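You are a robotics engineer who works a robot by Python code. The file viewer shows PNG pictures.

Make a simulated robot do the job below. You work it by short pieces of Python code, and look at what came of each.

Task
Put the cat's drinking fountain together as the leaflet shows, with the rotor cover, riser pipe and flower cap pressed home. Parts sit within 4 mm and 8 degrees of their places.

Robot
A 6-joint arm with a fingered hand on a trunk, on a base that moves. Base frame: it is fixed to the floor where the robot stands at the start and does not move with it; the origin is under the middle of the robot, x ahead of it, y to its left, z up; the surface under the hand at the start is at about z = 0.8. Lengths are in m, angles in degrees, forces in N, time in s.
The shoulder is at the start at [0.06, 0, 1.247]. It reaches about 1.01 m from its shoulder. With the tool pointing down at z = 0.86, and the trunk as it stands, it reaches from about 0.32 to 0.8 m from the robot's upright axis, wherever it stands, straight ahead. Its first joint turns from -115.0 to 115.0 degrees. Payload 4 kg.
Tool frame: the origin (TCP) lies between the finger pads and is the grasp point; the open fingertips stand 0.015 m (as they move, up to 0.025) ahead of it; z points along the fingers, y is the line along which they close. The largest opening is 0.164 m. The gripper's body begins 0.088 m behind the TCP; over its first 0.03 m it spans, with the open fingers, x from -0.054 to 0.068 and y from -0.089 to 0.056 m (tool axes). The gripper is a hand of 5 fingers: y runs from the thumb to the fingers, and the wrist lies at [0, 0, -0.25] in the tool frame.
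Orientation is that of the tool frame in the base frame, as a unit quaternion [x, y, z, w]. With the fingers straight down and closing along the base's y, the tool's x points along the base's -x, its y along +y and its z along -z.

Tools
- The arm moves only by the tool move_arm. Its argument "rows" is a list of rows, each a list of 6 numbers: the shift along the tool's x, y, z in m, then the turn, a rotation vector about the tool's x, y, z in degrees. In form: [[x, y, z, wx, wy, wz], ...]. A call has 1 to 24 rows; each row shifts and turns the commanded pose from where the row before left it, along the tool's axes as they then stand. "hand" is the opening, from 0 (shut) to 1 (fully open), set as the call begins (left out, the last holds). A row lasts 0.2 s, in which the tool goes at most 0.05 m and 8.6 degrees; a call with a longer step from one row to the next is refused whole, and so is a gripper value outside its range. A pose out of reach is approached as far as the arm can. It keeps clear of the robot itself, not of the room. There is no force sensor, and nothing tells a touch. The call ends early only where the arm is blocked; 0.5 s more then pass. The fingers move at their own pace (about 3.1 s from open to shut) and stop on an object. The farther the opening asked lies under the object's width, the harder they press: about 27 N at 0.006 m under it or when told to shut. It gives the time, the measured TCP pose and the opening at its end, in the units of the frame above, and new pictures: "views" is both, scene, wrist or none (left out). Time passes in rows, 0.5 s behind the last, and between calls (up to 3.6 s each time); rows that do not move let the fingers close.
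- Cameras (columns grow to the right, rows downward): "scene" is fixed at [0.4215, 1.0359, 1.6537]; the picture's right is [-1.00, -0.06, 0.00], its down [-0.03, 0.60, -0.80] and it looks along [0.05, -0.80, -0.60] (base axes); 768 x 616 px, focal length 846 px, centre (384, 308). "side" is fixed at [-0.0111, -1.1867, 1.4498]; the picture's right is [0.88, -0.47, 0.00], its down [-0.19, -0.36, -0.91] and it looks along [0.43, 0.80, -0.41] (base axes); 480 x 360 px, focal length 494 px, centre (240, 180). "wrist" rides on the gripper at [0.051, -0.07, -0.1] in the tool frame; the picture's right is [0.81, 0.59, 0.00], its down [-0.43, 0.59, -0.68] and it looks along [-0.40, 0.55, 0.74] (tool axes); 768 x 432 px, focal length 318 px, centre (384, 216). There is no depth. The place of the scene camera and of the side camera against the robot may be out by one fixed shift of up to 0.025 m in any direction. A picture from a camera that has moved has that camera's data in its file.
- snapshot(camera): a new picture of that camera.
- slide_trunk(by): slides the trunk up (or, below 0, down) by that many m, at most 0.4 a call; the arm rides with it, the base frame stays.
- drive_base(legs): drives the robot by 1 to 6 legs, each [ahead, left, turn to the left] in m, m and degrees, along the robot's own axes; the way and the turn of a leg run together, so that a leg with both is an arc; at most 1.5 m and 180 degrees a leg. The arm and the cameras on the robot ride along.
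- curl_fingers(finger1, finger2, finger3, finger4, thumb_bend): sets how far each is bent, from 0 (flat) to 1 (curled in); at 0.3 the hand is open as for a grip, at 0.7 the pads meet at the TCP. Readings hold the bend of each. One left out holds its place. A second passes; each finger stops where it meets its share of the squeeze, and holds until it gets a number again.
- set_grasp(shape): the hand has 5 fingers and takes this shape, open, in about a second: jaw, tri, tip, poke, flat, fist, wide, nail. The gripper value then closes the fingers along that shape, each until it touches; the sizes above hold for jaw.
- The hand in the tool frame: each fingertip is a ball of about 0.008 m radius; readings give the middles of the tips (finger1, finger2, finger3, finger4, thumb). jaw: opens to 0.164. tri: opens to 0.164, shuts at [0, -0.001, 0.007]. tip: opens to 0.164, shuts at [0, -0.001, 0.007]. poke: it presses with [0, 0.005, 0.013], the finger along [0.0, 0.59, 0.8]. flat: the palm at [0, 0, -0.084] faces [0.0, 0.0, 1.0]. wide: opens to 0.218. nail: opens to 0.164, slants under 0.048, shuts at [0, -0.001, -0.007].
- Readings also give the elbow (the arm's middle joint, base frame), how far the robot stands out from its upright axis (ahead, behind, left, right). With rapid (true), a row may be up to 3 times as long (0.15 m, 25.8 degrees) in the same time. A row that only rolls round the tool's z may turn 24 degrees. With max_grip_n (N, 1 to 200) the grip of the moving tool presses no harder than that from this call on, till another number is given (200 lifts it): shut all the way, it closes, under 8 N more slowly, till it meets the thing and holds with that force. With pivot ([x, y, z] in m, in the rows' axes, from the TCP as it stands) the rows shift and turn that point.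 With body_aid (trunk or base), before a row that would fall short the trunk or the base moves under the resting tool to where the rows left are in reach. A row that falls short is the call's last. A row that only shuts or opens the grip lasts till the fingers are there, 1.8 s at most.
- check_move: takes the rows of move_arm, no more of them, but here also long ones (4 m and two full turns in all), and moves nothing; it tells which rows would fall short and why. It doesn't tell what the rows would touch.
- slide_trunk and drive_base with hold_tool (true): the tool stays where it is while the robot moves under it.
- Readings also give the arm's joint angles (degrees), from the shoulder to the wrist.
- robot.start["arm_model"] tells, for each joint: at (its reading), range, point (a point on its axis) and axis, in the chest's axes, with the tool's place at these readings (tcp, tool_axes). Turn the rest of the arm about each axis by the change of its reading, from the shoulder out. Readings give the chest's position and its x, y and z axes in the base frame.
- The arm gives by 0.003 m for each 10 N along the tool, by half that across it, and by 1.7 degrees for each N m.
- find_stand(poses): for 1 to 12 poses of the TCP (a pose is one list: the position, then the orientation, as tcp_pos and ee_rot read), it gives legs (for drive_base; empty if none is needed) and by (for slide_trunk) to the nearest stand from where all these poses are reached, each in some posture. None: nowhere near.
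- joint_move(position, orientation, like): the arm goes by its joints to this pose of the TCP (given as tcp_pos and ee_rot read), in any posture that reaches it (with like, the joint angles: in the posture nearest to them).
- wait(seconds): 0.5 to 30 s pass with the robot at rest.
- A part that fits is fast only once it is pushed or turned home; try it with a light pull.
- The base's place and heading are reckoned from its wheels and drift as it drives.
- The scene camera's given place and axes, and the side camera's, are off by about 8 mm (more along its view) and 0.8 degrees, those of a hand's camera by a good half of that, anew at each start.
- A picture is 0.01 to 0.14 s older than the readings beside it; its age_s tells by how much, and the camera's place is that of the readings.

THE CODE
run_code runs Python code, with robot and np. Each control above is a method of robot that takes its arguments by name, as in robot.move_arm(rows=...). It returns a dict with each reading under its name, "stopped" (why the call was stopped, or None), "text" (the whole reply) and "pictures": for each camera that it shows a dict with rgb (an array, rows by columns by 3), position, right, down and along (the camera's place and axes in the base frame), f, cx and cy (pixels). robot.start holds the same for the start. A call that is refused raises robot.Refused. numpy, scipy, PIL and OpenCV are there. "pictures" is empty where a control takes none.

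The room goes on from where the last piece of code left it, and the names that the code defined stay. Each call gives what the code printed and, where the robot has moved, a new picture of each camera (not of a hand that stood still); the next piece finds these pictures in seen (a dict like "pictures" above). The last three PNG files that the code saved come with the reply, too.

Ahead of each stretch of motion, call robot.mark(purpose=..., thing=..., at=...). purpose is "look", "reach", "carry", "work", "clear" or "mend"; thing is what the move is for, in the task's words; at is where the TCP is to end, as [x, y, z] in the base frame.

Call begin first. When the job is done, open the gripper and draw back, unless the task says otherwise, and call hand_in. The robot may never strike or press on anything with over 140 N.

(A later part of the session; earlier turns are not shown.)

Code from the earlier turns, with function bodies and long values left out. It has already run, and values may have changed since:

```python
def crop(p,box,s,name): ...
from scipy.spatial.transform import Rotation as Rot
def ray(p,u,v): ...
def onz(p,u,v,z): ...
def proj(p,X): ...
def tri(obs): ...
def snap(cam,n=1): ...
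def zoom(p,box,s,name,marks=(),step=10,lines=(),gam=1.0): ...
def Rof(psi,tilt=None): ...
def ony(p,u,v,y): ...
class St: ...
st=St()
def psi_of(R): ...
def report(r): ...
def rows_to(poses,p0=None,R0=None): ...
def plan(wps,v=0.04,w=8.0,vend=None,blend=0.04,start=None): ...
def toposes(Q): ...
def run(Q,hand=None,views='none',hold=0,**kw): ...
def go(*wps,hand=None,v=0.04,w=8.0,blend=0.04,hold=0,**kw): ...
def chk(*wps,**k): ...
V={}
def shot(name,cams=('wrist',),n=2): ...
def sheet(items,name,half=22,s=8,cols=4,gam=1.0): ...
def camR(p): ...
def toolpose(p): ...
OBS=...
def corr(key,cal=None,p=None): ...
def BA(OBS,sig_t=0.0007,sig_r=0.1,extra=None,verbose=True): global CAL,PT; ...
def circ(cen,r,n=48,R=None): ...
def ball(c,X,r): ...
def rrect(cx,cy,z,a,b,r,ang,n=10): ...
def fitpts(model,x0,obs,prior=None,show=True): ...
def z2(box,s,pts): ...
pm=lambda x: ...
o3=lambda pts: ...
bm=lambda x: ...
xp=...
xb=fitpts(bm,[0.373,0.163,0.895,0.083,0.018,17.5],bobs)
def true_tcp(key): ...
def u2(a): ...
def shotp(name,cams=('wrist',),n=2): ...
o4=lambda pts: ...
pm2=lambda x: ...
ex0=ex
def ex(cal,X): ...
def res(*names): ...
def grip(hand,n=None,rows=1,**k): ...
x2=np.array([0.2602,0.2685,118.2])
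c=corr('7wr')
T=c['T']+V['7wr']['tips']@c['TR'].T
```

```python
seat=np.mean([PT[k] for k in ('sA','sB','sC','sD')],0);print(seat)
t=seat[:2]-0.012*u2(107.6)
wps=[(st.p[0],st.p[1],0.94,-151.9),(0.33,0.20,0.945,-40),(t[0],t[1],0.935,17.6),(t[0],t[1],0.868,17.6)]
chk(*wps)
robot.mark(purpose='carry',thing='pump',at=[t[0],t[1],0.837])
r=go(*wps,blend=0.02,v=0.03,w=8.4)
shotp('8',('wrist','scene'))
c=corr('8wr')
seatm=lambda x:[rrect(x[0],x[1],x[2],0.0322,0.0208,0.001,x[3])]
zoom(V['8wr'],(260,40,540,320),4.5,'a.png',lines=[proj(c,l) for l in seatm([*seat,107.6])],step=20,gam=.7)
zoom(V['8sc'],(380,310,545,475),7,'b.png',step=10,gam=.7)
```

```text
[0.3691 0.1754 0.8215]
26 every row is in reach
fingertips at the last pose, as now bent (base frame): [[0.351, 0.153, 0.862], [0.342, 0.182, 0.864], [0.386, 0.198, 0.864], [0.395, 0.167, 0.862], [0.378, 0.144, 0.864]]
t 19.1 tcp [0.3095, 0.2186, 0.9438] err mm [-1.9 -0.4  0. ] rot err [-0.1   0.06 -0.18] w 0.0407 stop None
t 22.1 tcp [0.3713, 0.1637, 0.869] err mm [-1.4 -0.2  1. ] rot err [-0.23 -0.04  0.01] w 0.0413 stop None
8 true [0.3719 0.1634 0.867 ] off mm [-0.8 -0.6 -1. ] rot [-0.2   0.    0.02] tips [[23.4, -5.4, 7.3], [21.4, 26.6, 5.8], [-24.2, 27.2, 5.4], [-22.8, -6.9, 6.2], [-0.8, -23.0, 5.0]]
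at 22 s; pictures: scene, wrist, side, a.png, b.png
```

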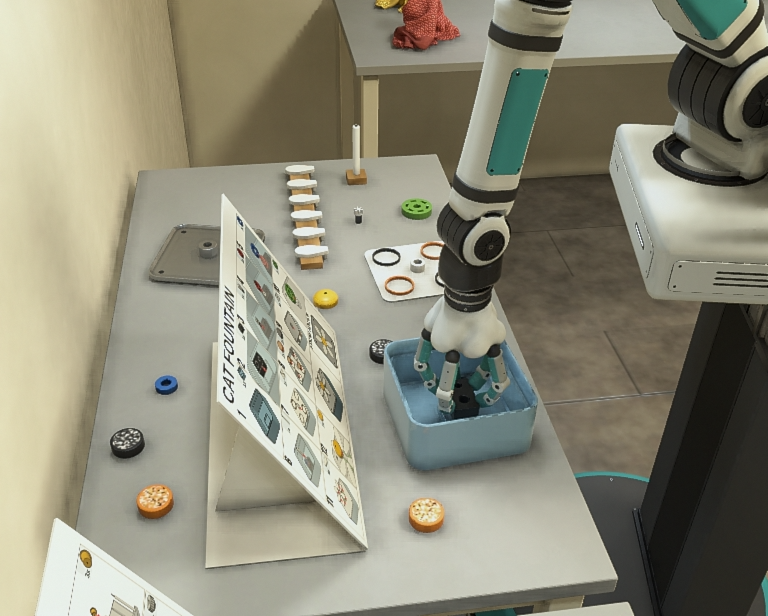

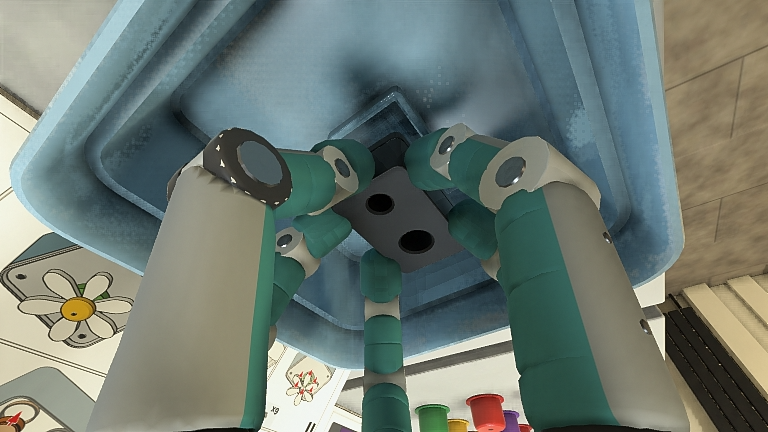

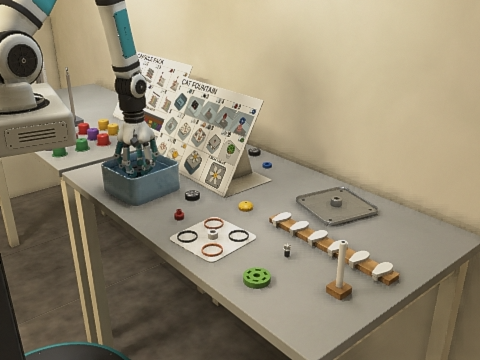

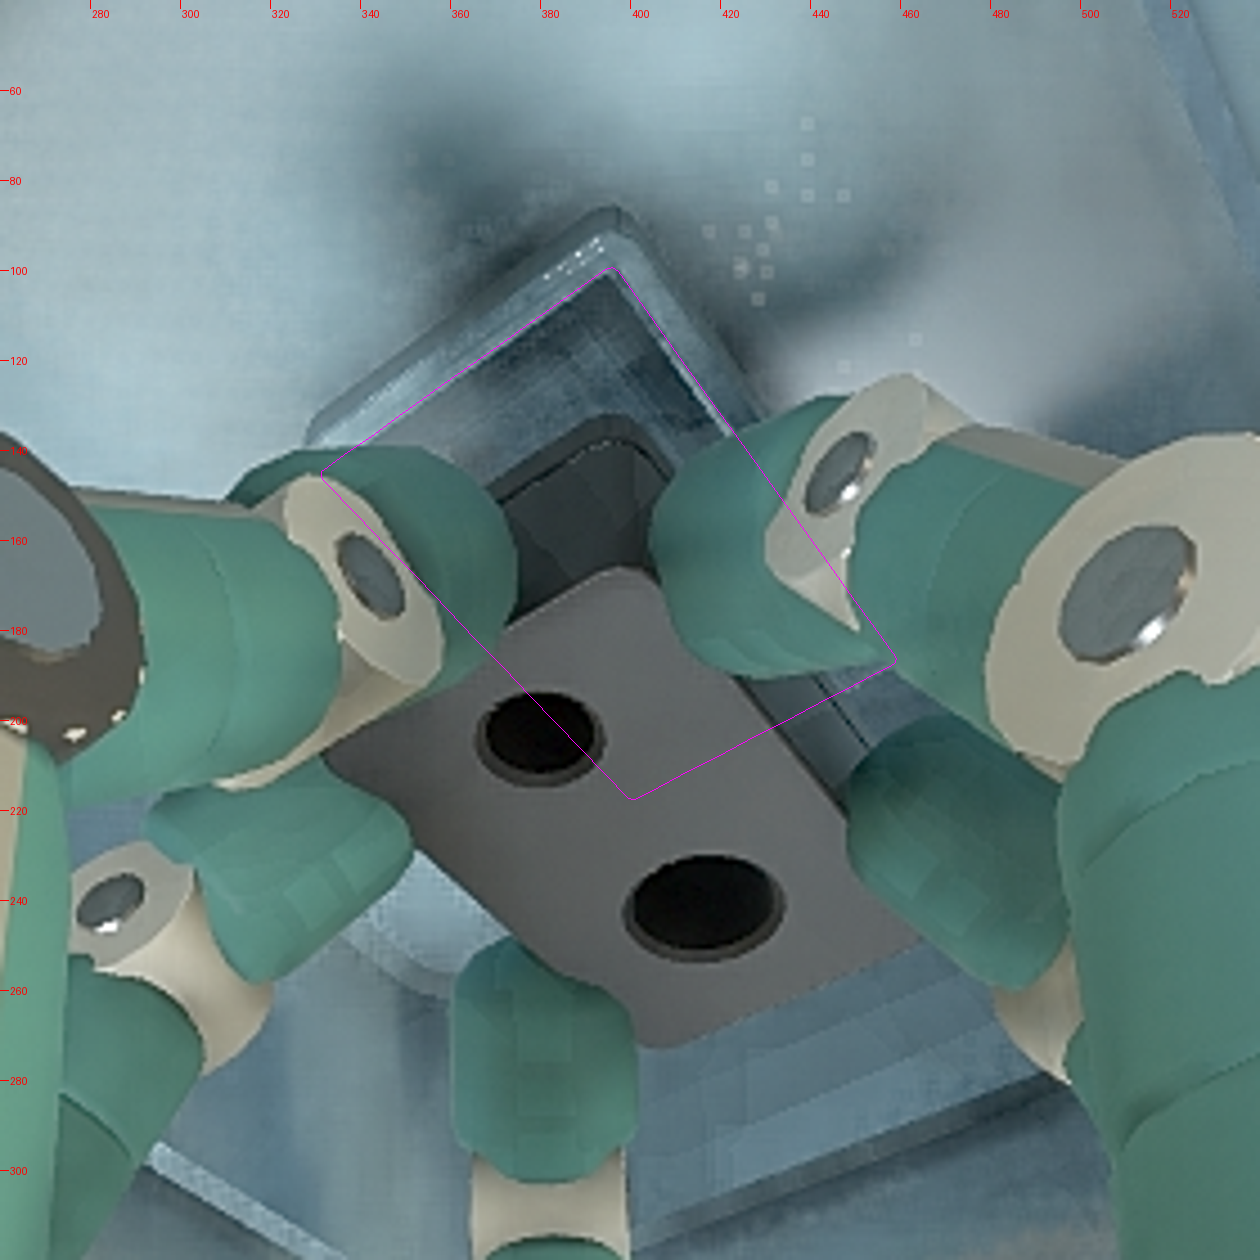

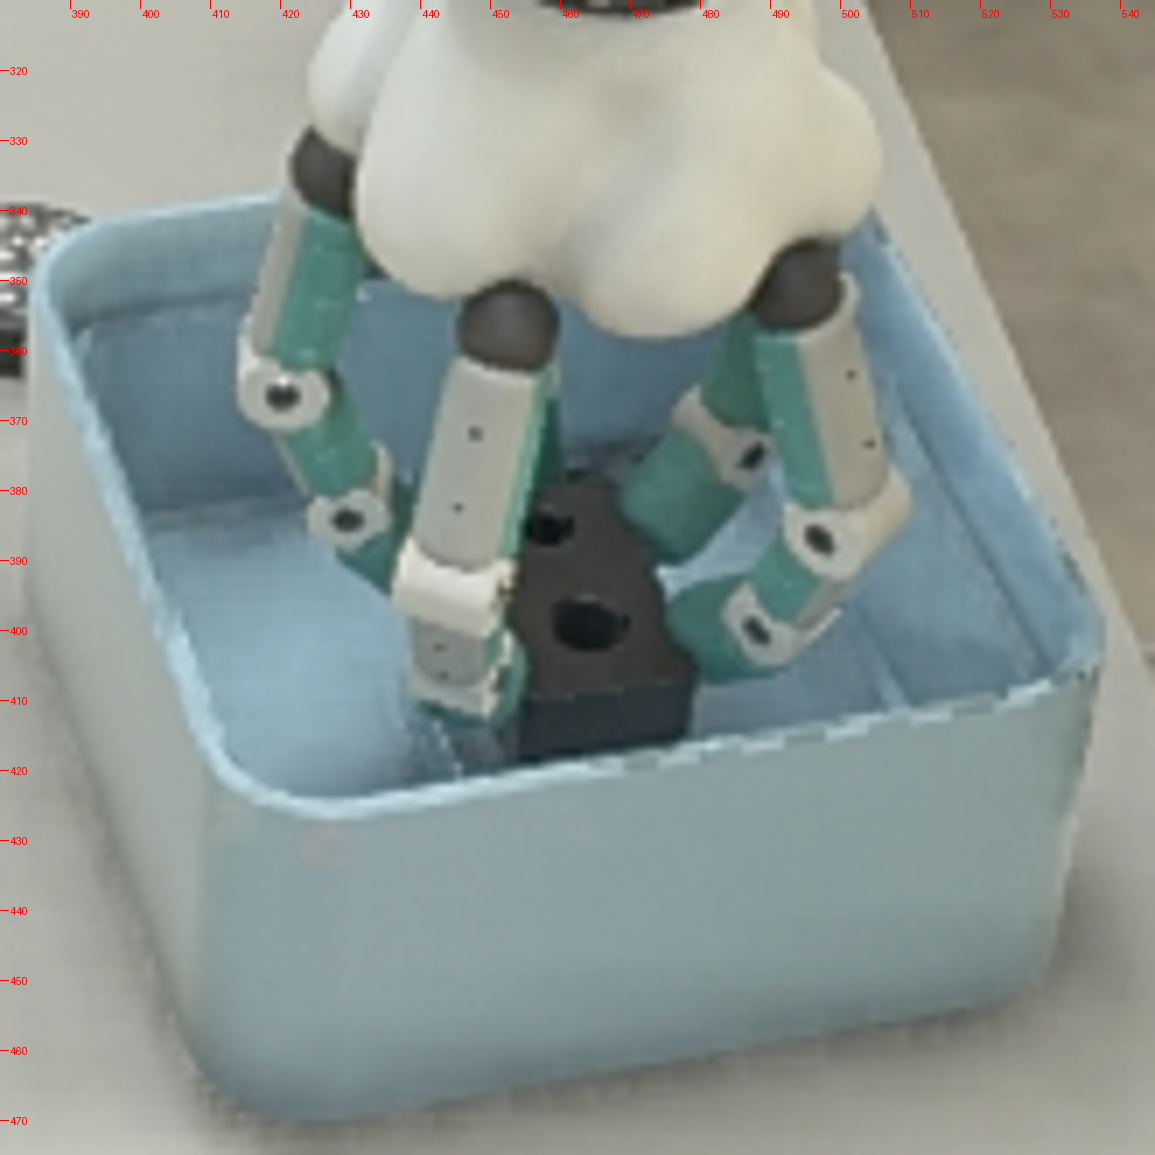

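```python
OBS['sA'].append(('8wr',396.0,95.3))
OBS['pbig3']=[('8wr',416.4,241.9),('sc',464.3,398.7)]
OBS['psm3']=[('8wr',380.0,204.2),('sc',457.7,385.0)]
ex1=ex
def ex(cal,X):
    d=np.linalg.norm
    return ex1(cal,X)+[(d(X['pbig3']-X['psm3'])-d(X['pbig']-X['psm']))/0.0002,(d(X['pbig2']-X['psm2'])-d(X['pbig']-X['psm']))/0.0002]
BA(OBS,extra=ex,sig_t=0.0009,verbose=False)
res('pbig3','psm3','sA','sB','sC','sD')
def body(x): return np.array(x[:3]),Rot.from_rotvec(np.radians([x[4],x[5],0])).as_matrix()@Rot.from_euler('z',x[3],degrees=True).as_matrix()
pump_c=[rrect(0,0,0,0.0292,0.0179,0.004,0),rrect(0,0,-0.0236,0.0292,0.0179,0.004,0),circ([0.0171,0,0],0.0059),circ([-0.0111,0,0],0.0078)]
def posed(cur): 
    def m(x):
        t,R=body(x);return [c@R.T+t for c in cur]
    return m
o8=lambda pts:z2((260,40),4.5,pts);s8=lambda pts:z2((380,310),7,pts)
x3=fitpts(posed(pump_c),[0.369,0.175,0.87,-72.4,0,0],[('8wr',0,o8([(530,612),(590,578),(625,567),(760,705),(830,790),(900,948),(750,1015),(670,1048),(450,880),(350,785)])),('8wr',1,o8([(510,472),(570,432),(610,415),(650,445)])),
 ('8wr',2,o8([(475,738),(606,740),(540,787),(540,690)])),('8wr',3,o8([(622,912),(785,900),(700,962),(710,853)])),
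 ('sc',3,s8([(552,620),(629,620),(590,650),(590,593)])),('sc',0,s8([(570,468),(600,692),(660,682),(655,560)]))],prior=lambda x:[x[4]/1.5,x[5]/1.5])
seat=np.mean([PT[k] for k in ('sA','sB','sC','sD')],0);print('seat',seat,np.degrees(np.arctan2(*(PT['sB']+PT['sC']-PT['sA']-PT['sD'])[1::-1])))
t_,R_=body(x3);print('bottom centre',t_+R_@[0,0,-0.0236])
c=corr('8wr')
zoom(V['8wr'],(260,40,540,320),4.5,'a.png',lines=[proj(c,l) for l in seatm([*seat,107.6])+posed(pump_c)(x3)],step=20,gam=.7)
```

```text
cost 20.211064420518618 224 141
w [-0.02 -2.13 -0.46 -0.15 -0.03  0.3 ] +- [0.87 0.94 3.8  0.15 0.14 0.14]
sc [ 6.08 -3.49 -5.79 -0.04  0.72  0.43] +- [4.14 2.48 6.29 0.2  0.21 0.13]
si [10.67  7.26 -2.12 -0.14  0.05  0.26] +- [4.54 4.53 5.41 0.2  0.21 0.16]
0wr [-0.03 -0.18 -0.08 -0.01  0.    0.04]
1wr [-0.19 -0.22  0.14  0.01  0.04 -0.02]
2wr [ 0.15 -0.37 -0.14 -0.01 -0.04 -0.01]
3wr [-0.37  0.15 -0.41  0.01 -0.   -0.02]
4bwr [-0.81 -0.2   0.34 -0.    0.   -0.01]
5wr [ 1.24  0.16 -0.21  0.   -0.01  0.  ]
8wr [ 0.1   0.7   0.4   0.01 -0.02  0.02]
pbig3 [0.3655 0.186  0.8705] [('8wr', 0.2, 0.0), ('sc', -0.4, 0.1)]
psm3 [0.3737 0.159  0.871 ] [('8wr', -0.0, -0.0), ('sc', 0.0, -0.2)]
sA [0.3592 0.1384 0.8213] [('1wr', 0.7, -0.6), ('2wr', -0.2, 0.3), ('sc', -0.1, -0.0), ('8wr', -0.1, 0.1)]
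sB [0.3395 0.1993 0.8214] [('1wr', -0.1, 0.2), ('2wr', 0.0, -0.2)]
sC [0.3795 0.2118 0.8213] [('1wr', 0.1, 0.4), ('2wr', -0.2, -0.2)]
sD [0.3984 0.1508 0.8214] [('1wr', -0.4, -0.2), ('2wr', 0.4, -0.3), ('sc', -0.4, -0.1)]
fit [  0.3686   0.1752   0.8709 -73.2696  -1.8329  -0.6953] rms 0.53 n 32
seat [0.3692 0.175  0.8214] 107.55832113606455
bottom centre [0.3689 0.1745 0.8474]
at 22 s; pictures: a.png
```

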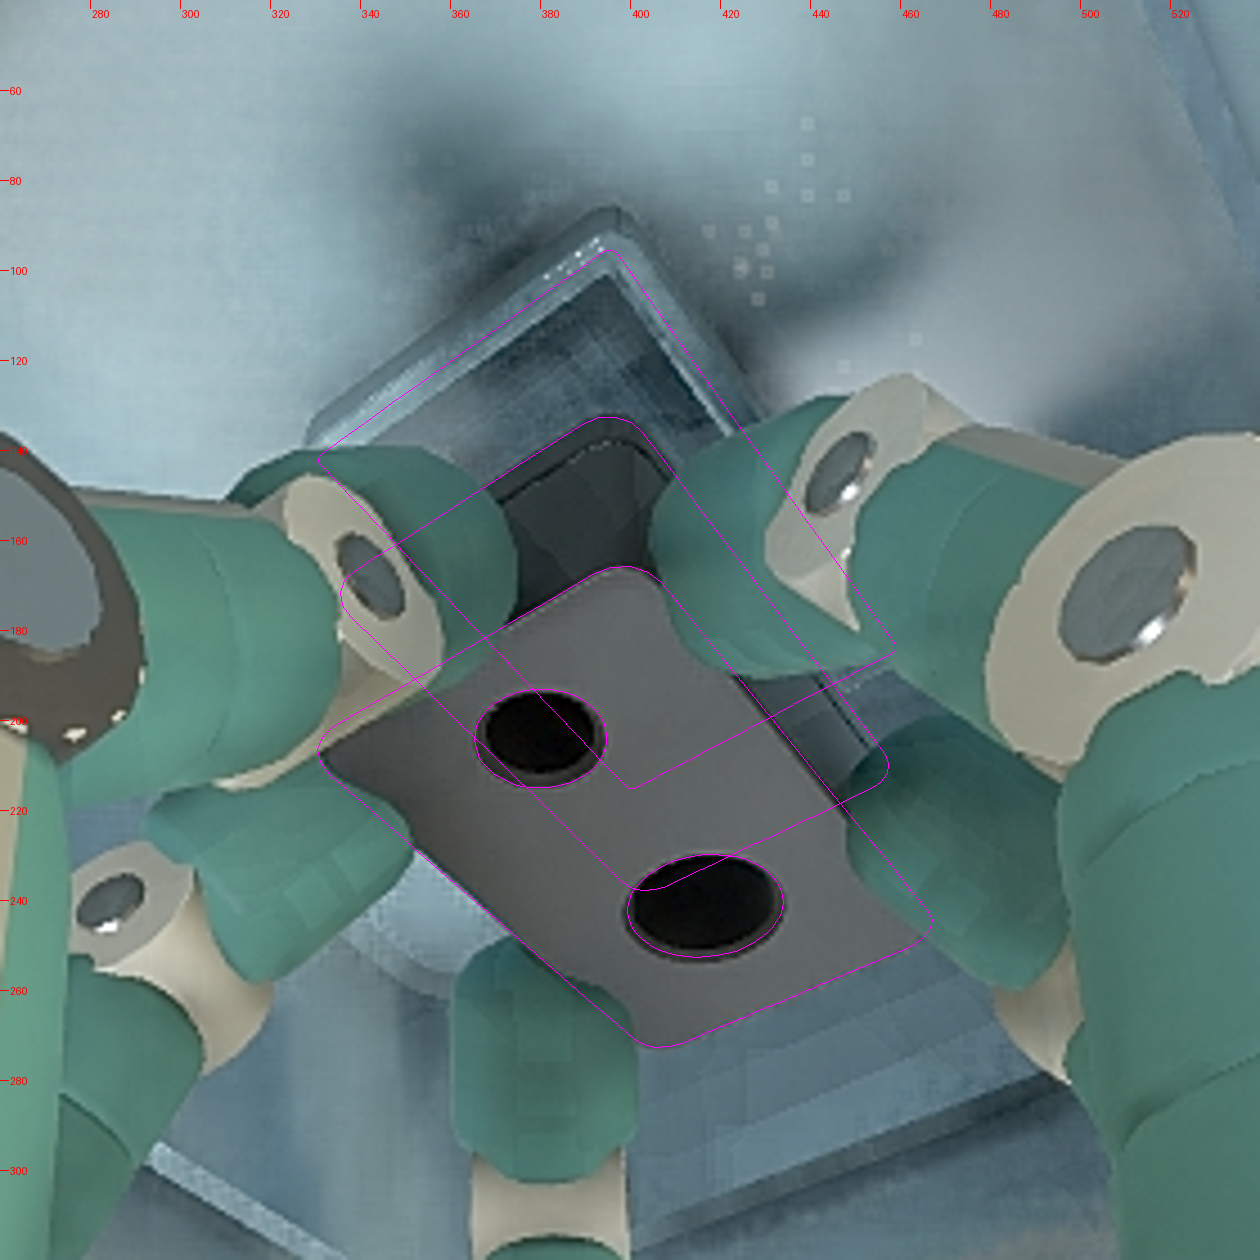

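```python
r=go((st.p[0]+0.0003,st.p[1]+0.0005,0.848,18.3),(st.p[0]+0.0003,st.p[1]+0.0005,0.836,18.3),v=0.008,blend=0.004)
shotp('9',('wrist','scene'))
c=corr('9wr')
zoom(V['9wr'],(260,80,540,320),4.5,'a.png',lines=[proj(c,l) for l in seatm([*seat,107.6])],step=20,gam=.7)
```

```text
t 23.5 tcp [0.3722, 0.1646, 0.8365] err mm [-0.8  0.2  0.5] rot err [ 0.21  0.15 -0.24] w 0.042 stop None
9 true [0.3717 0.165  0.837 ] off mm [-1.2  0.6  1. ] rot [ 0.17  0.2  -0.1 ] tips [[23.3, -7.1, 7.7], [23.3, 24.8, 5.1], [-23.1, 26.2, 4.4], [-22.8, -6.9, 6.2], [-0.8, -23.0, 5.0]]
at 24 s; pictures: scene, wrist, side, a.png
```

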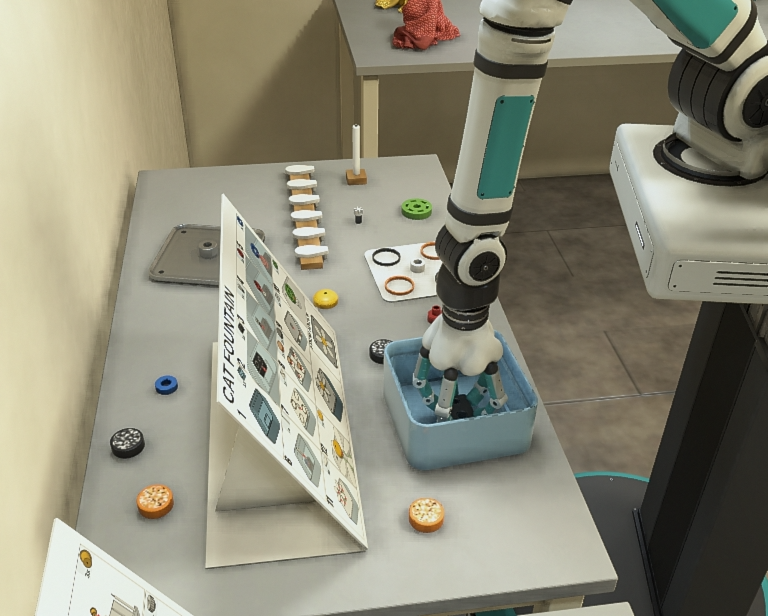

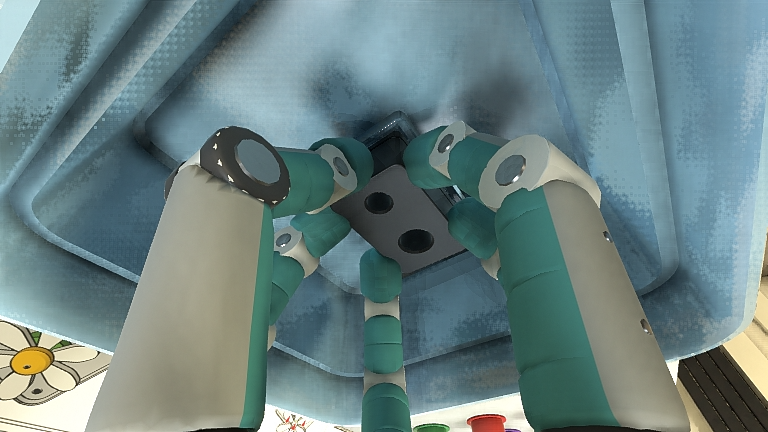

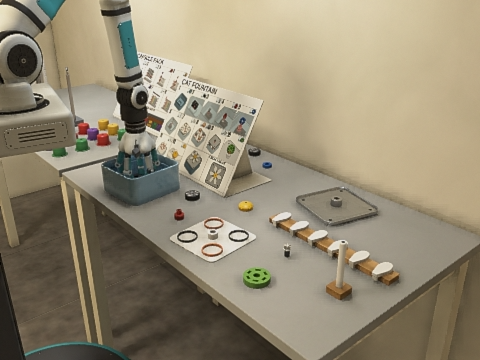

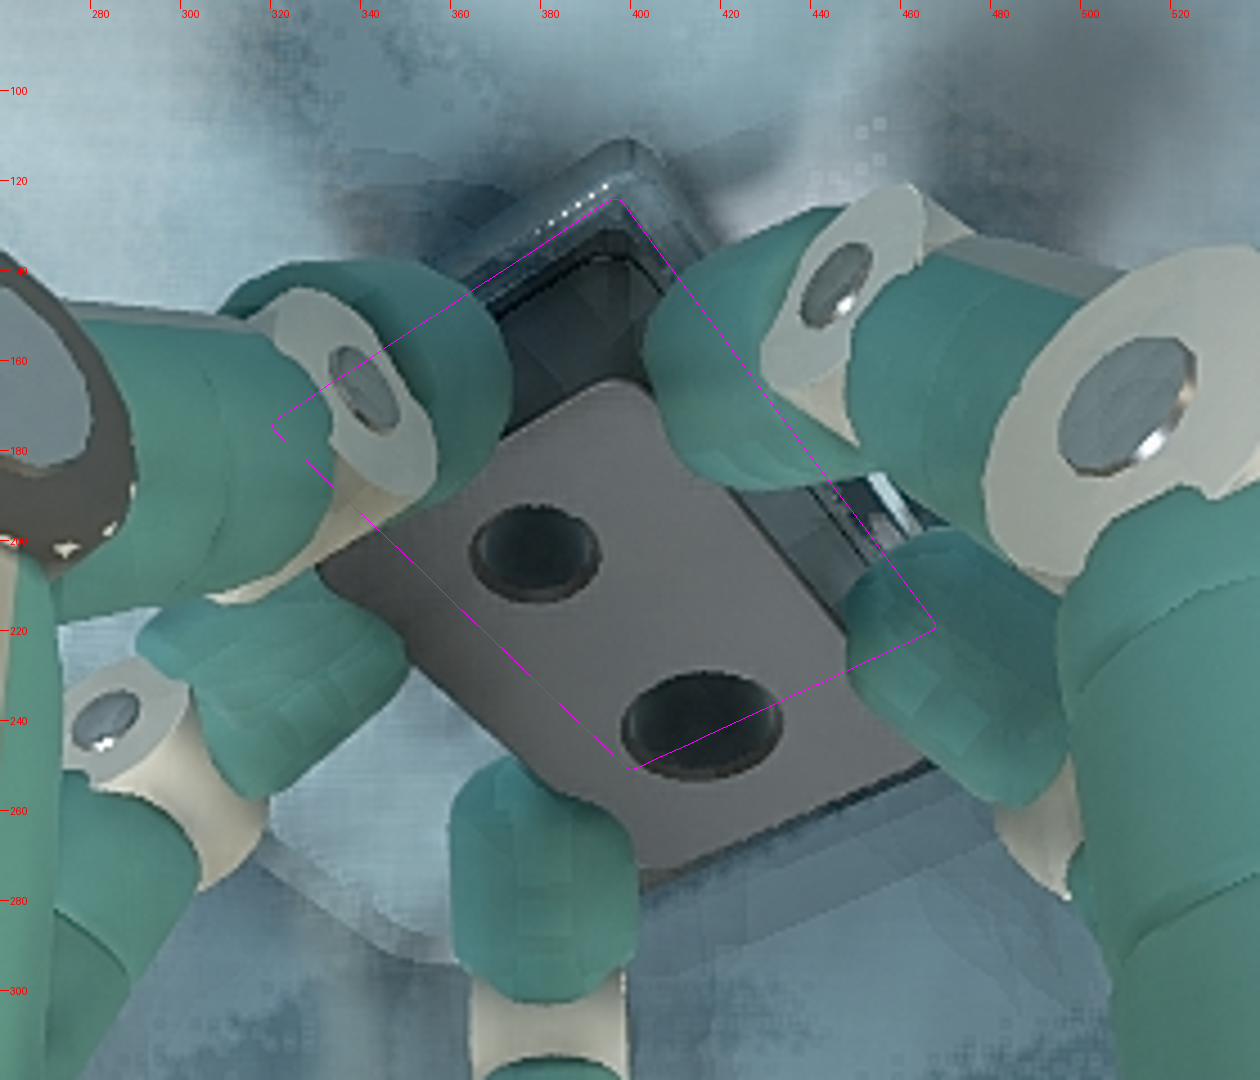

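```python
robot.mark(purpose='clear',thing='pump',at=[st.p[0],st.p[1],0.93])
r=grip(0.5)
r=go((st.p[0],st.p[1],0.895,18.3),(st.p[0]+0.002,st.p[1]-0.004,0.925,10),v=0.03,blend=0.01)
shotp('10',('wrist','scene'))
c=corr('10wr')
xs=[seat[0],seat[1],0.839,-72.4,0,0]
zoom(V['10wr'],(300,40,480,200),7,'a.png',lines=[proj(c,l) for l in seatm([*seat,107.6])+posed(pump_c)(xs)[2:]],step=10,gam=.7)
zoom(V['10sc'],(420,370,500,430),14,'b.png',lines=[proj(corr('sc'),l) for l in posed(pump_c)(xs)[2:]],step=5,gam=.7)
```

```text
t 25.4 tcp [0.3739, 0.1663, 0.8359] err mm [ 0.9  1.9 -0.1] rot err [ 0.23  0.04 -0.24] w 0.0846 stop None
tips [[45.9, -15.4, 5.9], [31.0, 43.5, 6.4], [-31.7, 45.0, 5.9], [-46.5, -15.3, 7.2], [-0.3, -48.7, 5.9]] [0.5, 0.48, 0.47, 0.5, 0.5]
t 26.9 tcp [0.3731, 0.1592, 0.9251] err mm [-1.9 -1.2  0.1] rot err [-0.09 -0.24 -0.13] w 0.0822 stop None
10 true [0.3754 0.1591 0.9278] off mm [ 0.4 -1.4  2.8] rot [-0.05 -0.15 -0.09] tips [[46.7, -14.3, 5.9], [28.9, 40.7, 7.2], [-28.9, 40.4, 6.5], [-46.5, -15.3, 7.2], [-0.3, -48.7, 5.9]]
at 27 s; pictures: scene, wrist, side, a.png, b.png
```

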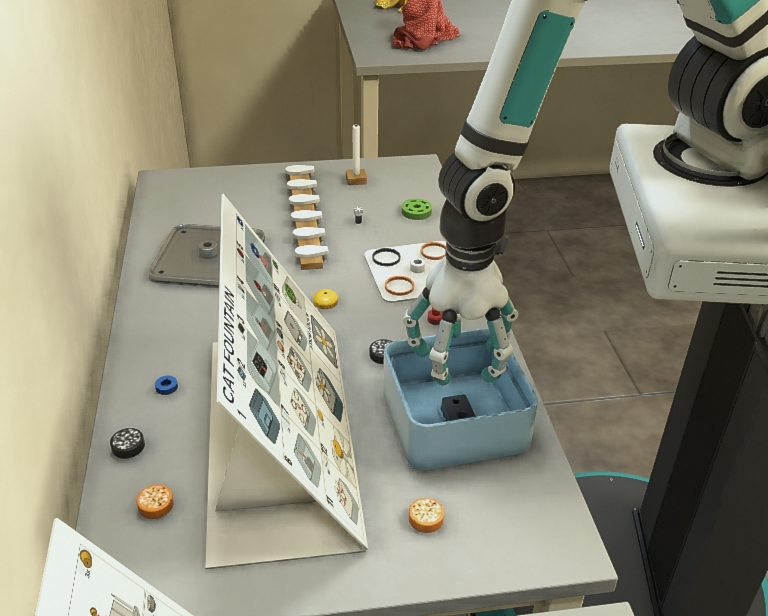

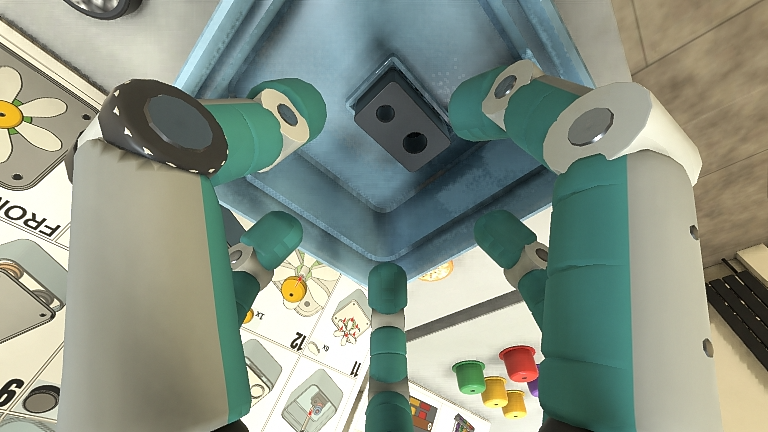

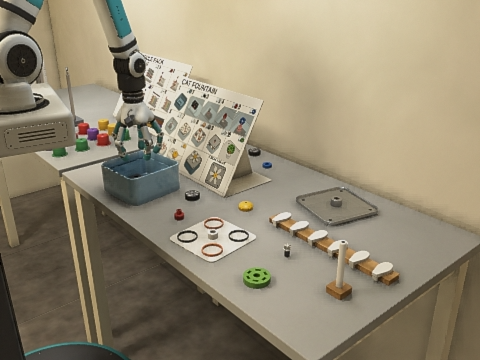

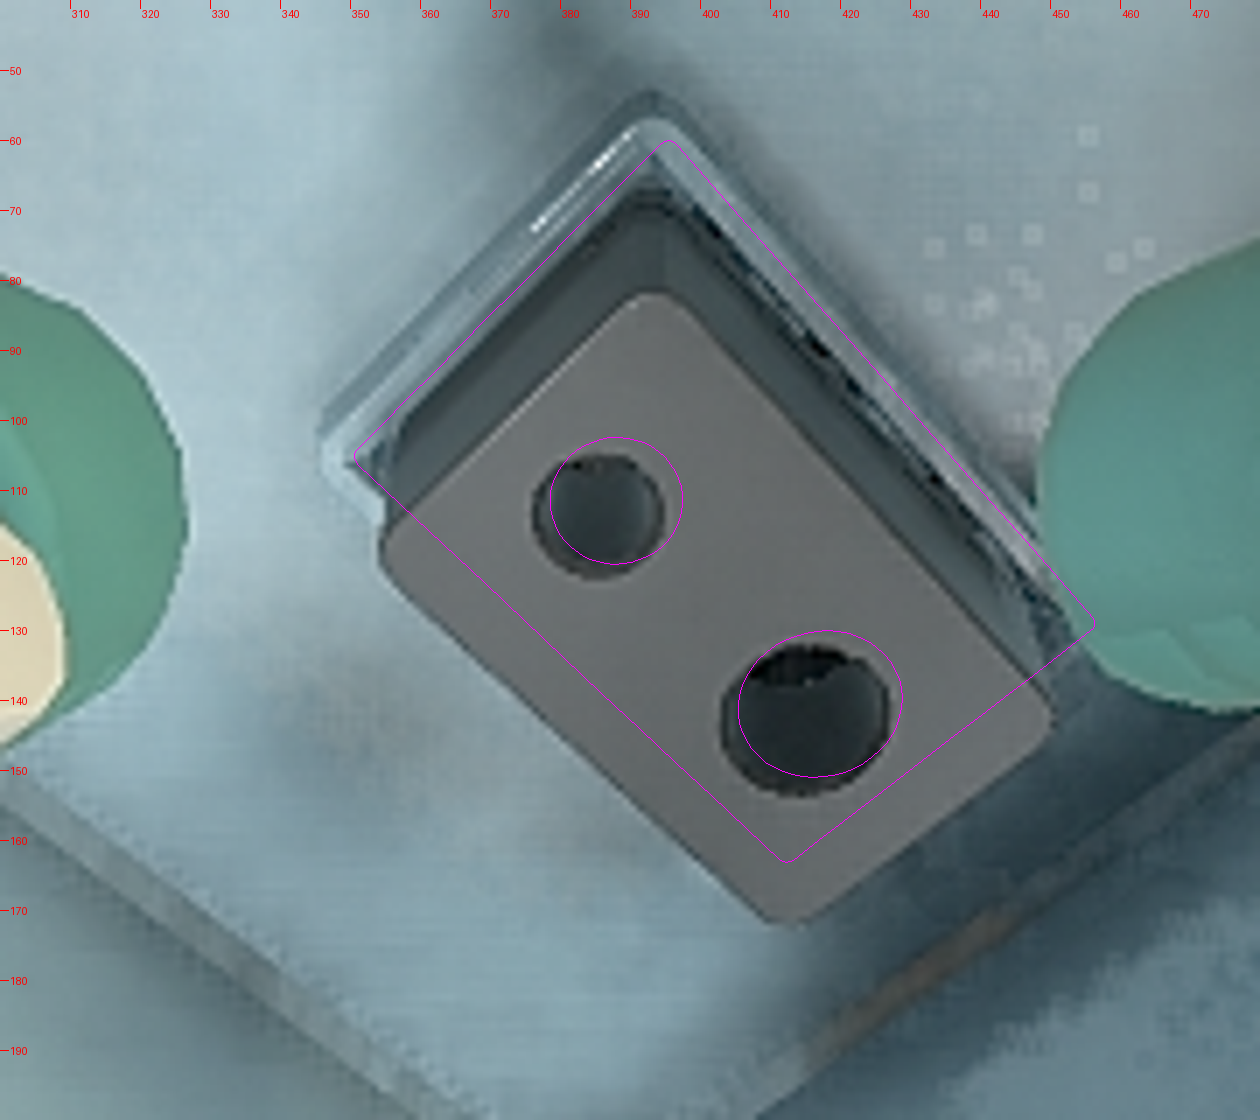

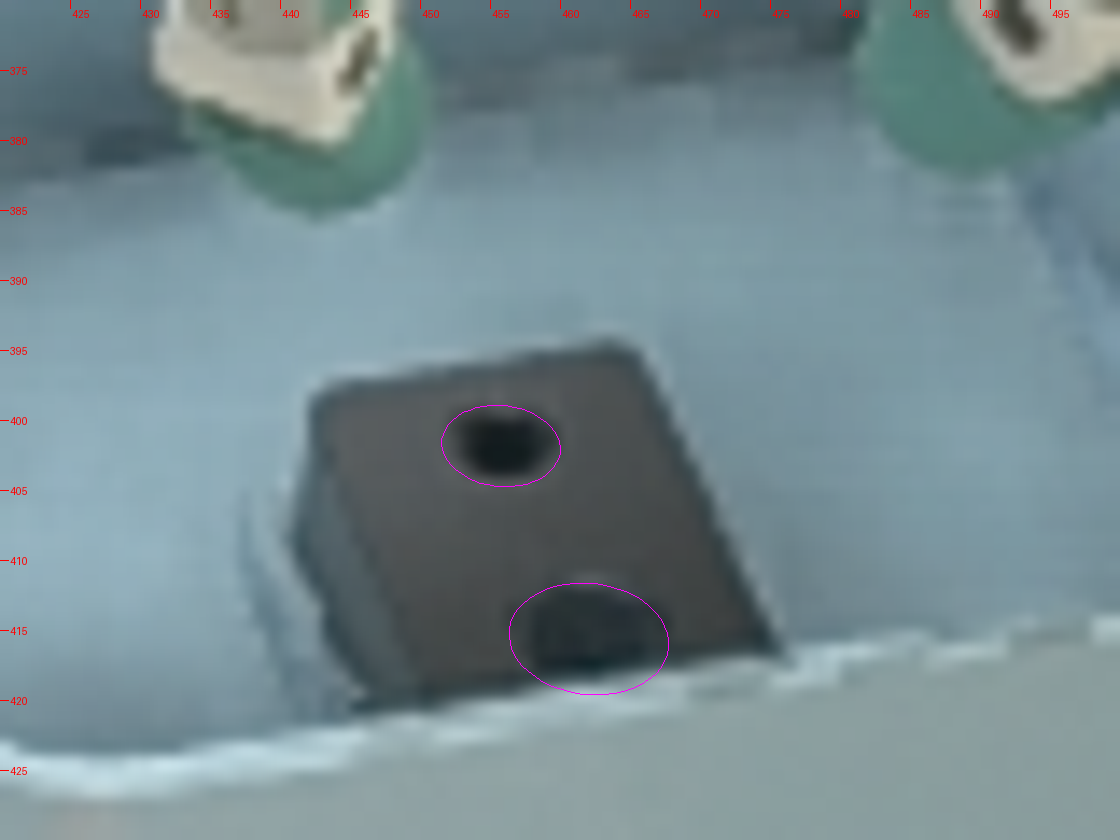

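```python
OBS['sA'].append(('10wr',393.0,59.8));OBS['sD'].append(('10wr',347.3,105.3))
OBS['pbig4']=[('10wr',415.2,142.9),('sc',461.9,415.6)]
OBS['psm4']=[('10wr',385.5,113.8),('sc',455.8,401.8)]
ex2=ex
def ex(cal,X):
    d=np.linalg.norm
    return ex2(cal,X)+[(d(X['pbig4']-X['psm4'])-d(X['pbig']-X['psm']))/0.0002,(X['pbig4'][2]-X['psm4'][2])/0.0002]
BA(OBS,extra=ex,sig_t=0.001,verbose=False)
res('pbig4','psm4','sA','sD','rotor','red')
g=PT['rotor']
robot.mark(purpose='reach',thing='rotor',at=[g[0],g[1],0.84])
r=go((0.42,0.03,0.935,17.6),(g[0],g[1],0.91,17.6),(g[0],g[1],0.872,17.6),hand=0.33,v=0.045,blend=0.03)
shotp('11',('wrist','scene','side'))
c=corr('11wr')
zoom(V['11wr'],(300,80,480,240),7,'a.png',marks=[proj(c,g),proj(c,[g[0],g[1],0.808])],step=10,gam=.8)
```

```text
cost 21.404547939015814 244 153
w [-0.05 -1.6  -0.44 -0.2  -0.04  0.32] +- [0.88 0.94 3.8  0.15 0.14 0.14]
sc [ 7.05 -4.33 -4.66  0.01  0.73  0.4 ] +- [4.16 2.53 6.31 0.2  0.21 0.14]
si [10.62  8.17 -2.46 -0.11  0.06  0.22] +- [4.64 4.67 5.43 0.2  0.21 0.16]
0wr [ 0.06 -0.24 -0.09 -0.02  0.    0.03]
10wr [-0.91  0.63 -0.35  0.01  0.02  0.  ]
1wr [-0.14 -0.41  0.2   0.    0.03 -0.02]
2wr [ 0.1  -0.57 -0.11 -0.02 -0.03 -0.01]
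3wr [-0.32 -0.04 -0.24  0.01 -0.01 -0.02]
4bwr [-0.77 -0.25  0.4  -0.    0.   -0.01]
5wr [ 1.45  0.35 -0.28  0.   -0.01  0.  ]
8wr [ 0.64  0.55  0.5   0.01 -0.02  0.02]
pbig4 [0.3664 0.1867 0.8406] [('10wr', -0.1, -0.0), ('sc', 0.1, -0.0)]
psm4 [0.375  0.1598 0.8406] [('10wr', 0.1, 0.0), ('sc', -0.1, -0.0)]
sA [0.3596 0.1386 0.822 ] [('1wr', 0.8, -0.7), ('2wr', -0.1, 0.2), ('sc', -0.1, -0.0), ('8wr', -0.1, 0.1), ('10wr', -0.1, 0.0)]
sD [0.399  0.1509 0.8221] [('1wr', -0.5, -0.1), ('2wr', 0.3, -0.2), ('sc', -0.5, -0.2), ('10wr', 0.2, -0.0)]
rotor [ 0.557  -0.3614  0.8388] [('0wr', -0.1, 0.0), ('sc', 0.3, 0.2), ('si', 0.2, -0.2)]
red [ 0.4047 -0.0672  0.834 ] [('0wr', -0.1, -0.1), ('1wr', -0.1, 0.3), ('sc', 0.6, -0.0), ('si', 0.0, 0.2)]
t 30.9 tcp [0.5576, -0.3604, 0.8731] err mm [0.6 1.  1.1] rot err [ 0.1   0.13 -0.22] w 0.0562 stop None
11 true [ 0.5589 -0.3608  0.8736] off mm [1.8 0.6 1.6] rot [ 0.01  0.2  -0.27] tips [[32.9, -11.0, 6.2], [20.4, 29.3, 5.7], [-21.8, 28.2, 6.0], [-33.5, -10.3, 6.1], [0.1, -35.1, 5.8]]
at 31 s; pictures: scene, wrist, side, a.png
```

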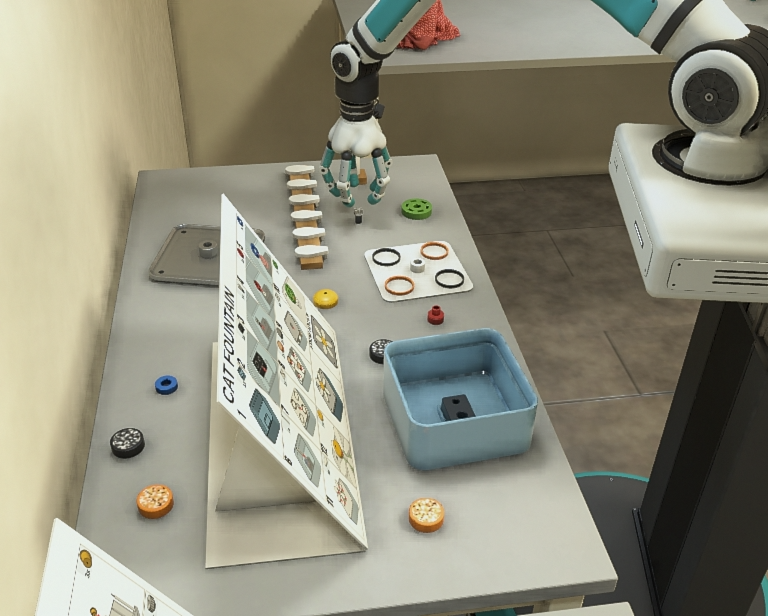

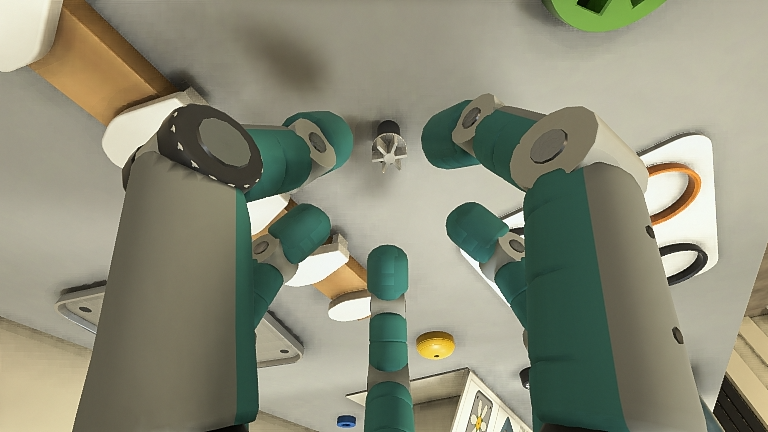

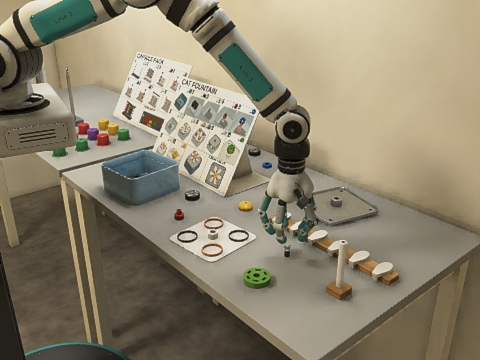

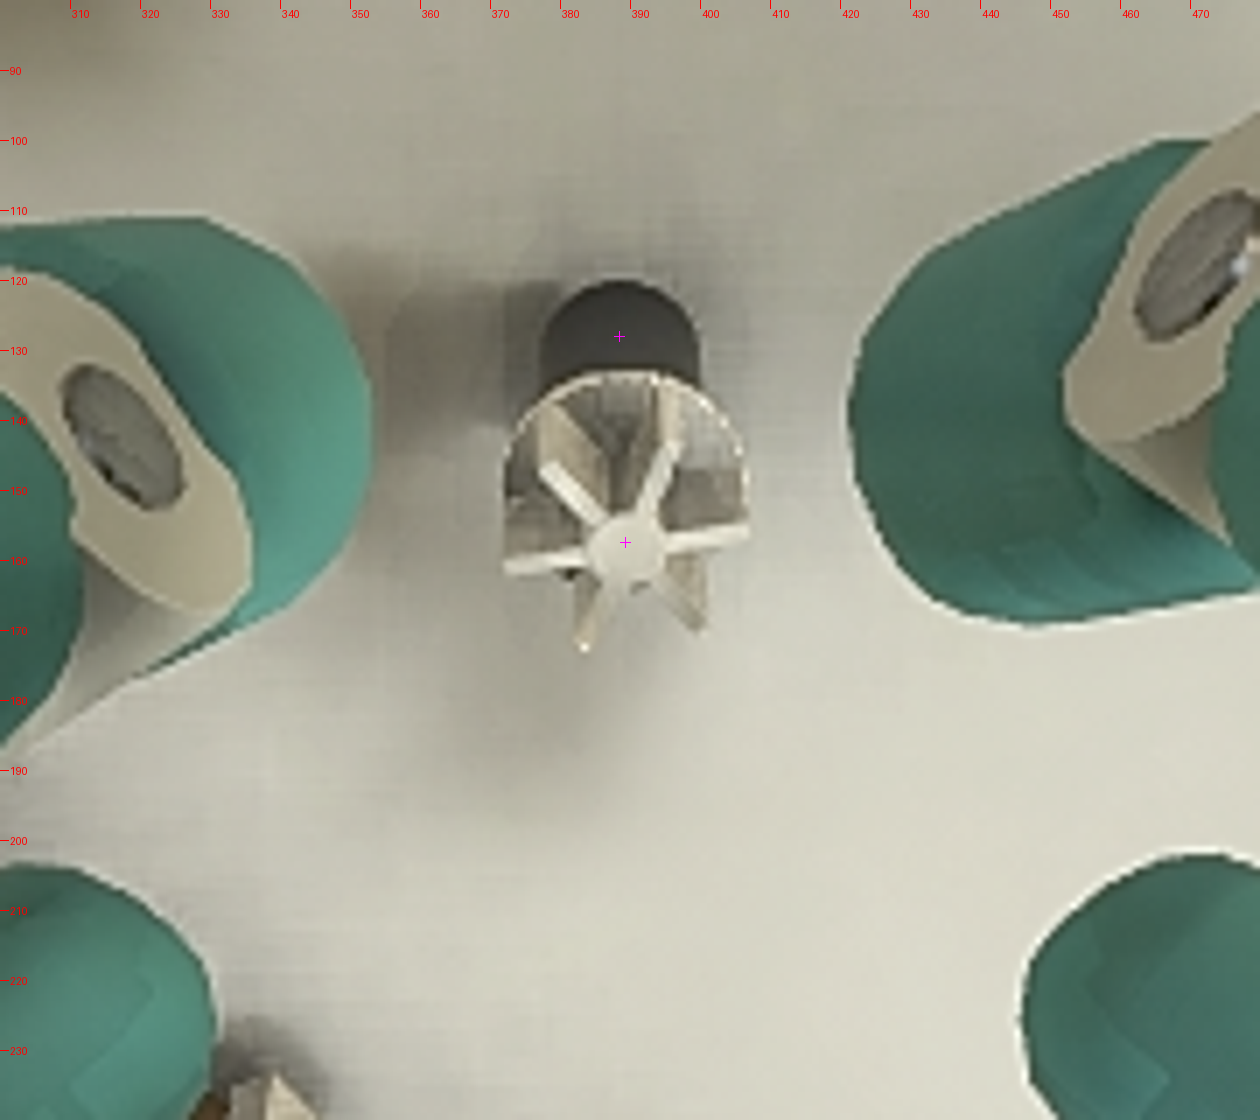

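```python
def curl(**k):
    r=robot.curl_fingers(**k);report(r);print('tips',np.round(np.array(r['fingertips'])*1000,1).tolist(),r['bend']);return r
c=corr('11wr');X=onz(c,389.6,158.5,0.8388);d=X-c['T'];print(X,d)
r=go((st.p[0]+d[0],st.p[1]+d[1],0.838,17.6),v=0.015,hand=0.27,max_grip_n=8)
shotp('12')
c=corr('12wr')
zoom(V['12wr'],(310,120,470,280),6,'a.png',marks=[proj(c,X),proj(c,c['T']+c['TR']@[0,0,0.0005])],step=10,gam=.8)
```

```text
[ 0.5571 -0.3609  0.8388] [-0.0018 -0.0001 -0.0348]
t 32.2 tcp [0.554, -0.362, 0.8387] err mm [-1.3 -0.5  0.7] rot err [-0.04  0.23 -0.22] w 0.0438 stop None
12 true [ 0.5549 -0.3614  0.8392] off mm [-0.3  0.1  1.2] rot [-0.02  0.17 -0.28] tips [[27.9, -8.9, 6.2], [17.3, 24.0, 7.0], [-17.3, 23.3, 5.5], [-27.3, -8.9, 6.3], [-0.1, -30.1, 6.0]]
at 32 s; pictures: scene, wrist, side, a.png
```

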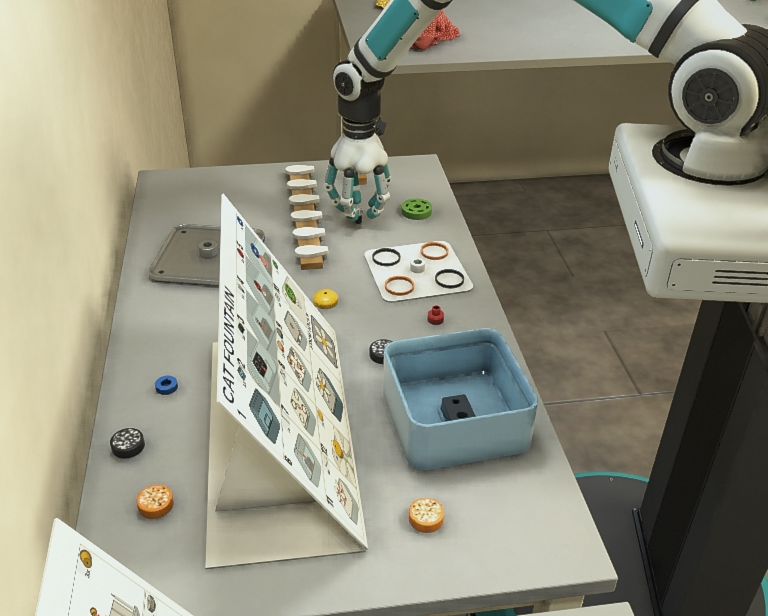

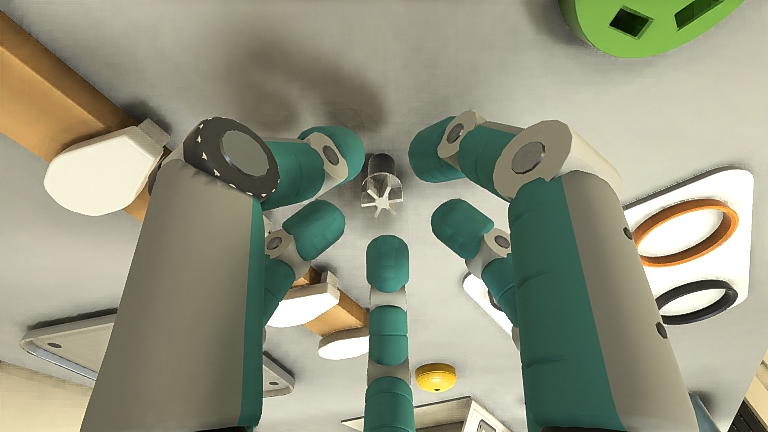

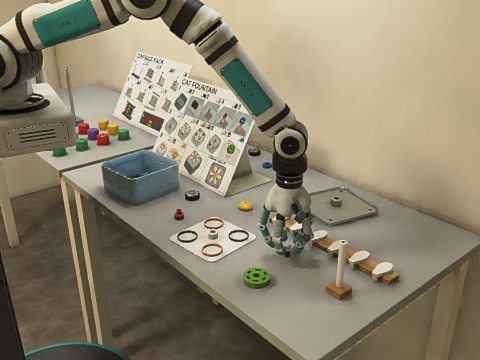

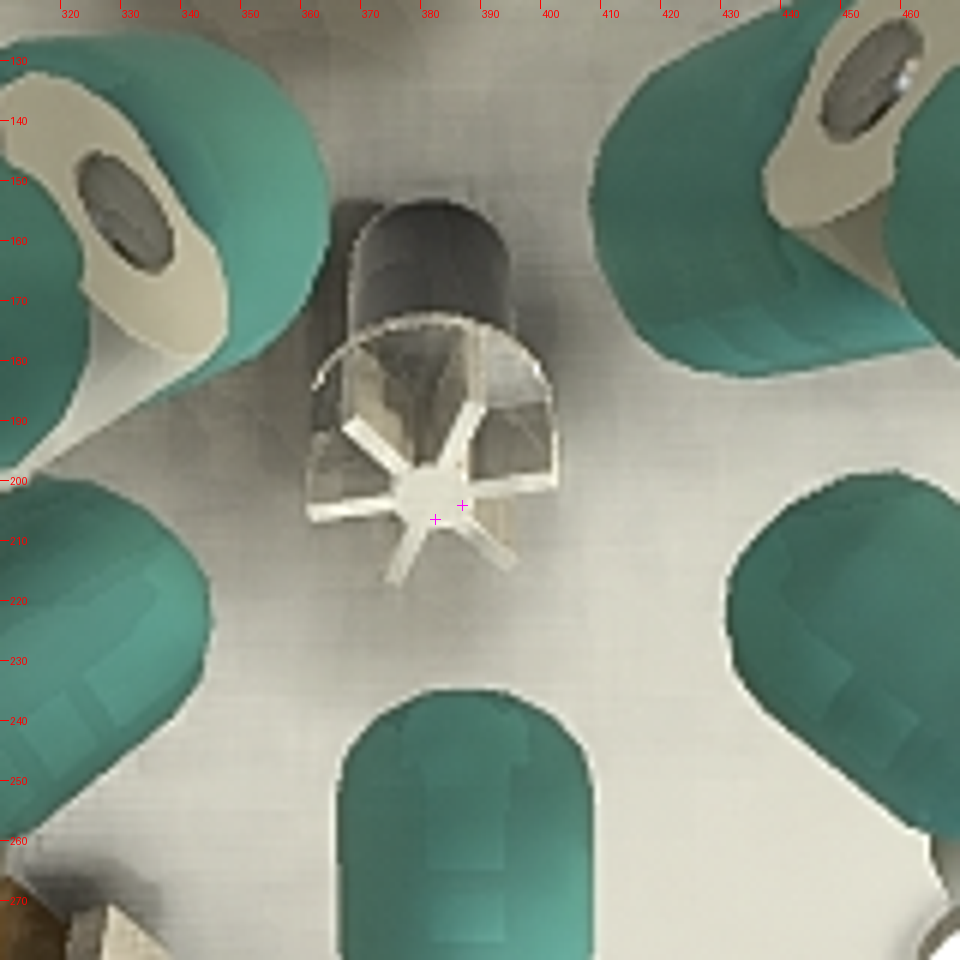

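```python
c=corr('12wr');X=onz(c,382.0,202.6,0.8385);d=X-c['T'];print(X,d)
r=go((st.p[0]+d[0]*0.85,st.p[1]+d[1]*0.85,st.p[2],17.6))
shotp('13')
c=corr('13wr')
zoom(V['13wr'],(310,120,470,280),6,'a.png',marks=[proj(c,c['T']+c['TR']@[0,0,0.0005])],step=10,gam=.8)
for t,p,ps,m,er in st.log: print(t,p,round(ps,1),np.round((m-p)*1000,1),np.round(er,2))
```

```text
[ 0.5567 -0.3628  0.8385] [ 0.0018 -0.0015 -0.0007]
t 32.7 tcp [0.5571, -0.3622, 0.8384] err mm [0.3 0.5 0.4] rot err [ 0.1   0.13 -0.22] w 0.0449 stop None
13 true [ 0.5562 -0.3626  0.8401] off mm [-0.5  0.1  2.1] rot [ 0.06  0.07 -0.23] tips [[27.9, -8.9, 6.2], [18.3, 23.9, 5.4], [-16.8, 24.3, 5.5], [-28.6, -9.2, 6.1], [-0.1, -30.1, 6.0]]
3.1 [ 0.38 -0.02  1.05] -20.0 [-3.3  0.8  0.7] [-0.23  0.04 -0.15]
4.9 [0.37  0.165 1.05 ] -45.0 [-1.7  1.5 -1.6] [-0.06  0.15  0.08]
7.0 [0.302 0.329 0.905] -64.0 [-0.9 -0.2  0.6] [ 0.06  0.1  -0.01]
10.2 [0.2985 0.3252 0.83  ] -153.2 [-1.2  1.1  0.7] [-0.41  0.25  0.16]
11.9 [0.2556 0.2783 0.866 ] -152.3 [-0.6  1.9 -1.9] [-0.22 -0.05 -0.2 ]
13.1 [0.2539 0.2775 0.83  ] -151.9 [-1.3 -0.9  0.1] [ 0.22  0.06 -0.19]
15.8 [0.2539 0.2775 0.83  ] -151.9 [-1.5 -1.  -0.1] [ 0.22  0.06 -0.19]
19.1 [0.3114 0.219  0.9438] -67.4 [-1.9 -0.4  0. ] [-0.1   0.06 -0.18]
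22.1 [0.3727 0.1639 0.868 ] 17.6 [-1.4 -0.2  1. ] [-0.23 -0.04  0.01]
23.5 [0.373  0.1644 0.836 ] 18.3 [-0.8  0.2  0.5] [ 0.21  0.15 -0.24]
25.4 [0.373  0.1644 0.836 ] 18.3 [ 0.9  1.9 -0.1] [ 0.23  0.04 -0.24]
26.9 [0.375  0.1604 0.925 ] 10.0 [-1.9 -1.2  0.1] [-0.09 -0.24 -0.13]
30.9 [ 0.557  -0.3614  0.872 ] 17.6 [0.6 1.  1.1] [ 0.1   0.13 -0.22]
32.2 [ 0.5553 -0.3615  0.838 ] 17.6 [-1.3 -0.5  0.7] [-0.04  0.23 -0.22]
32.7 [ 0.5568 -0.3627  0.838 ] 17.6 [0.3 0.5 0.4] [ 0.1   0.13 -0.22]
at 33 s; pictures: scene, wrist, side, a.png
```

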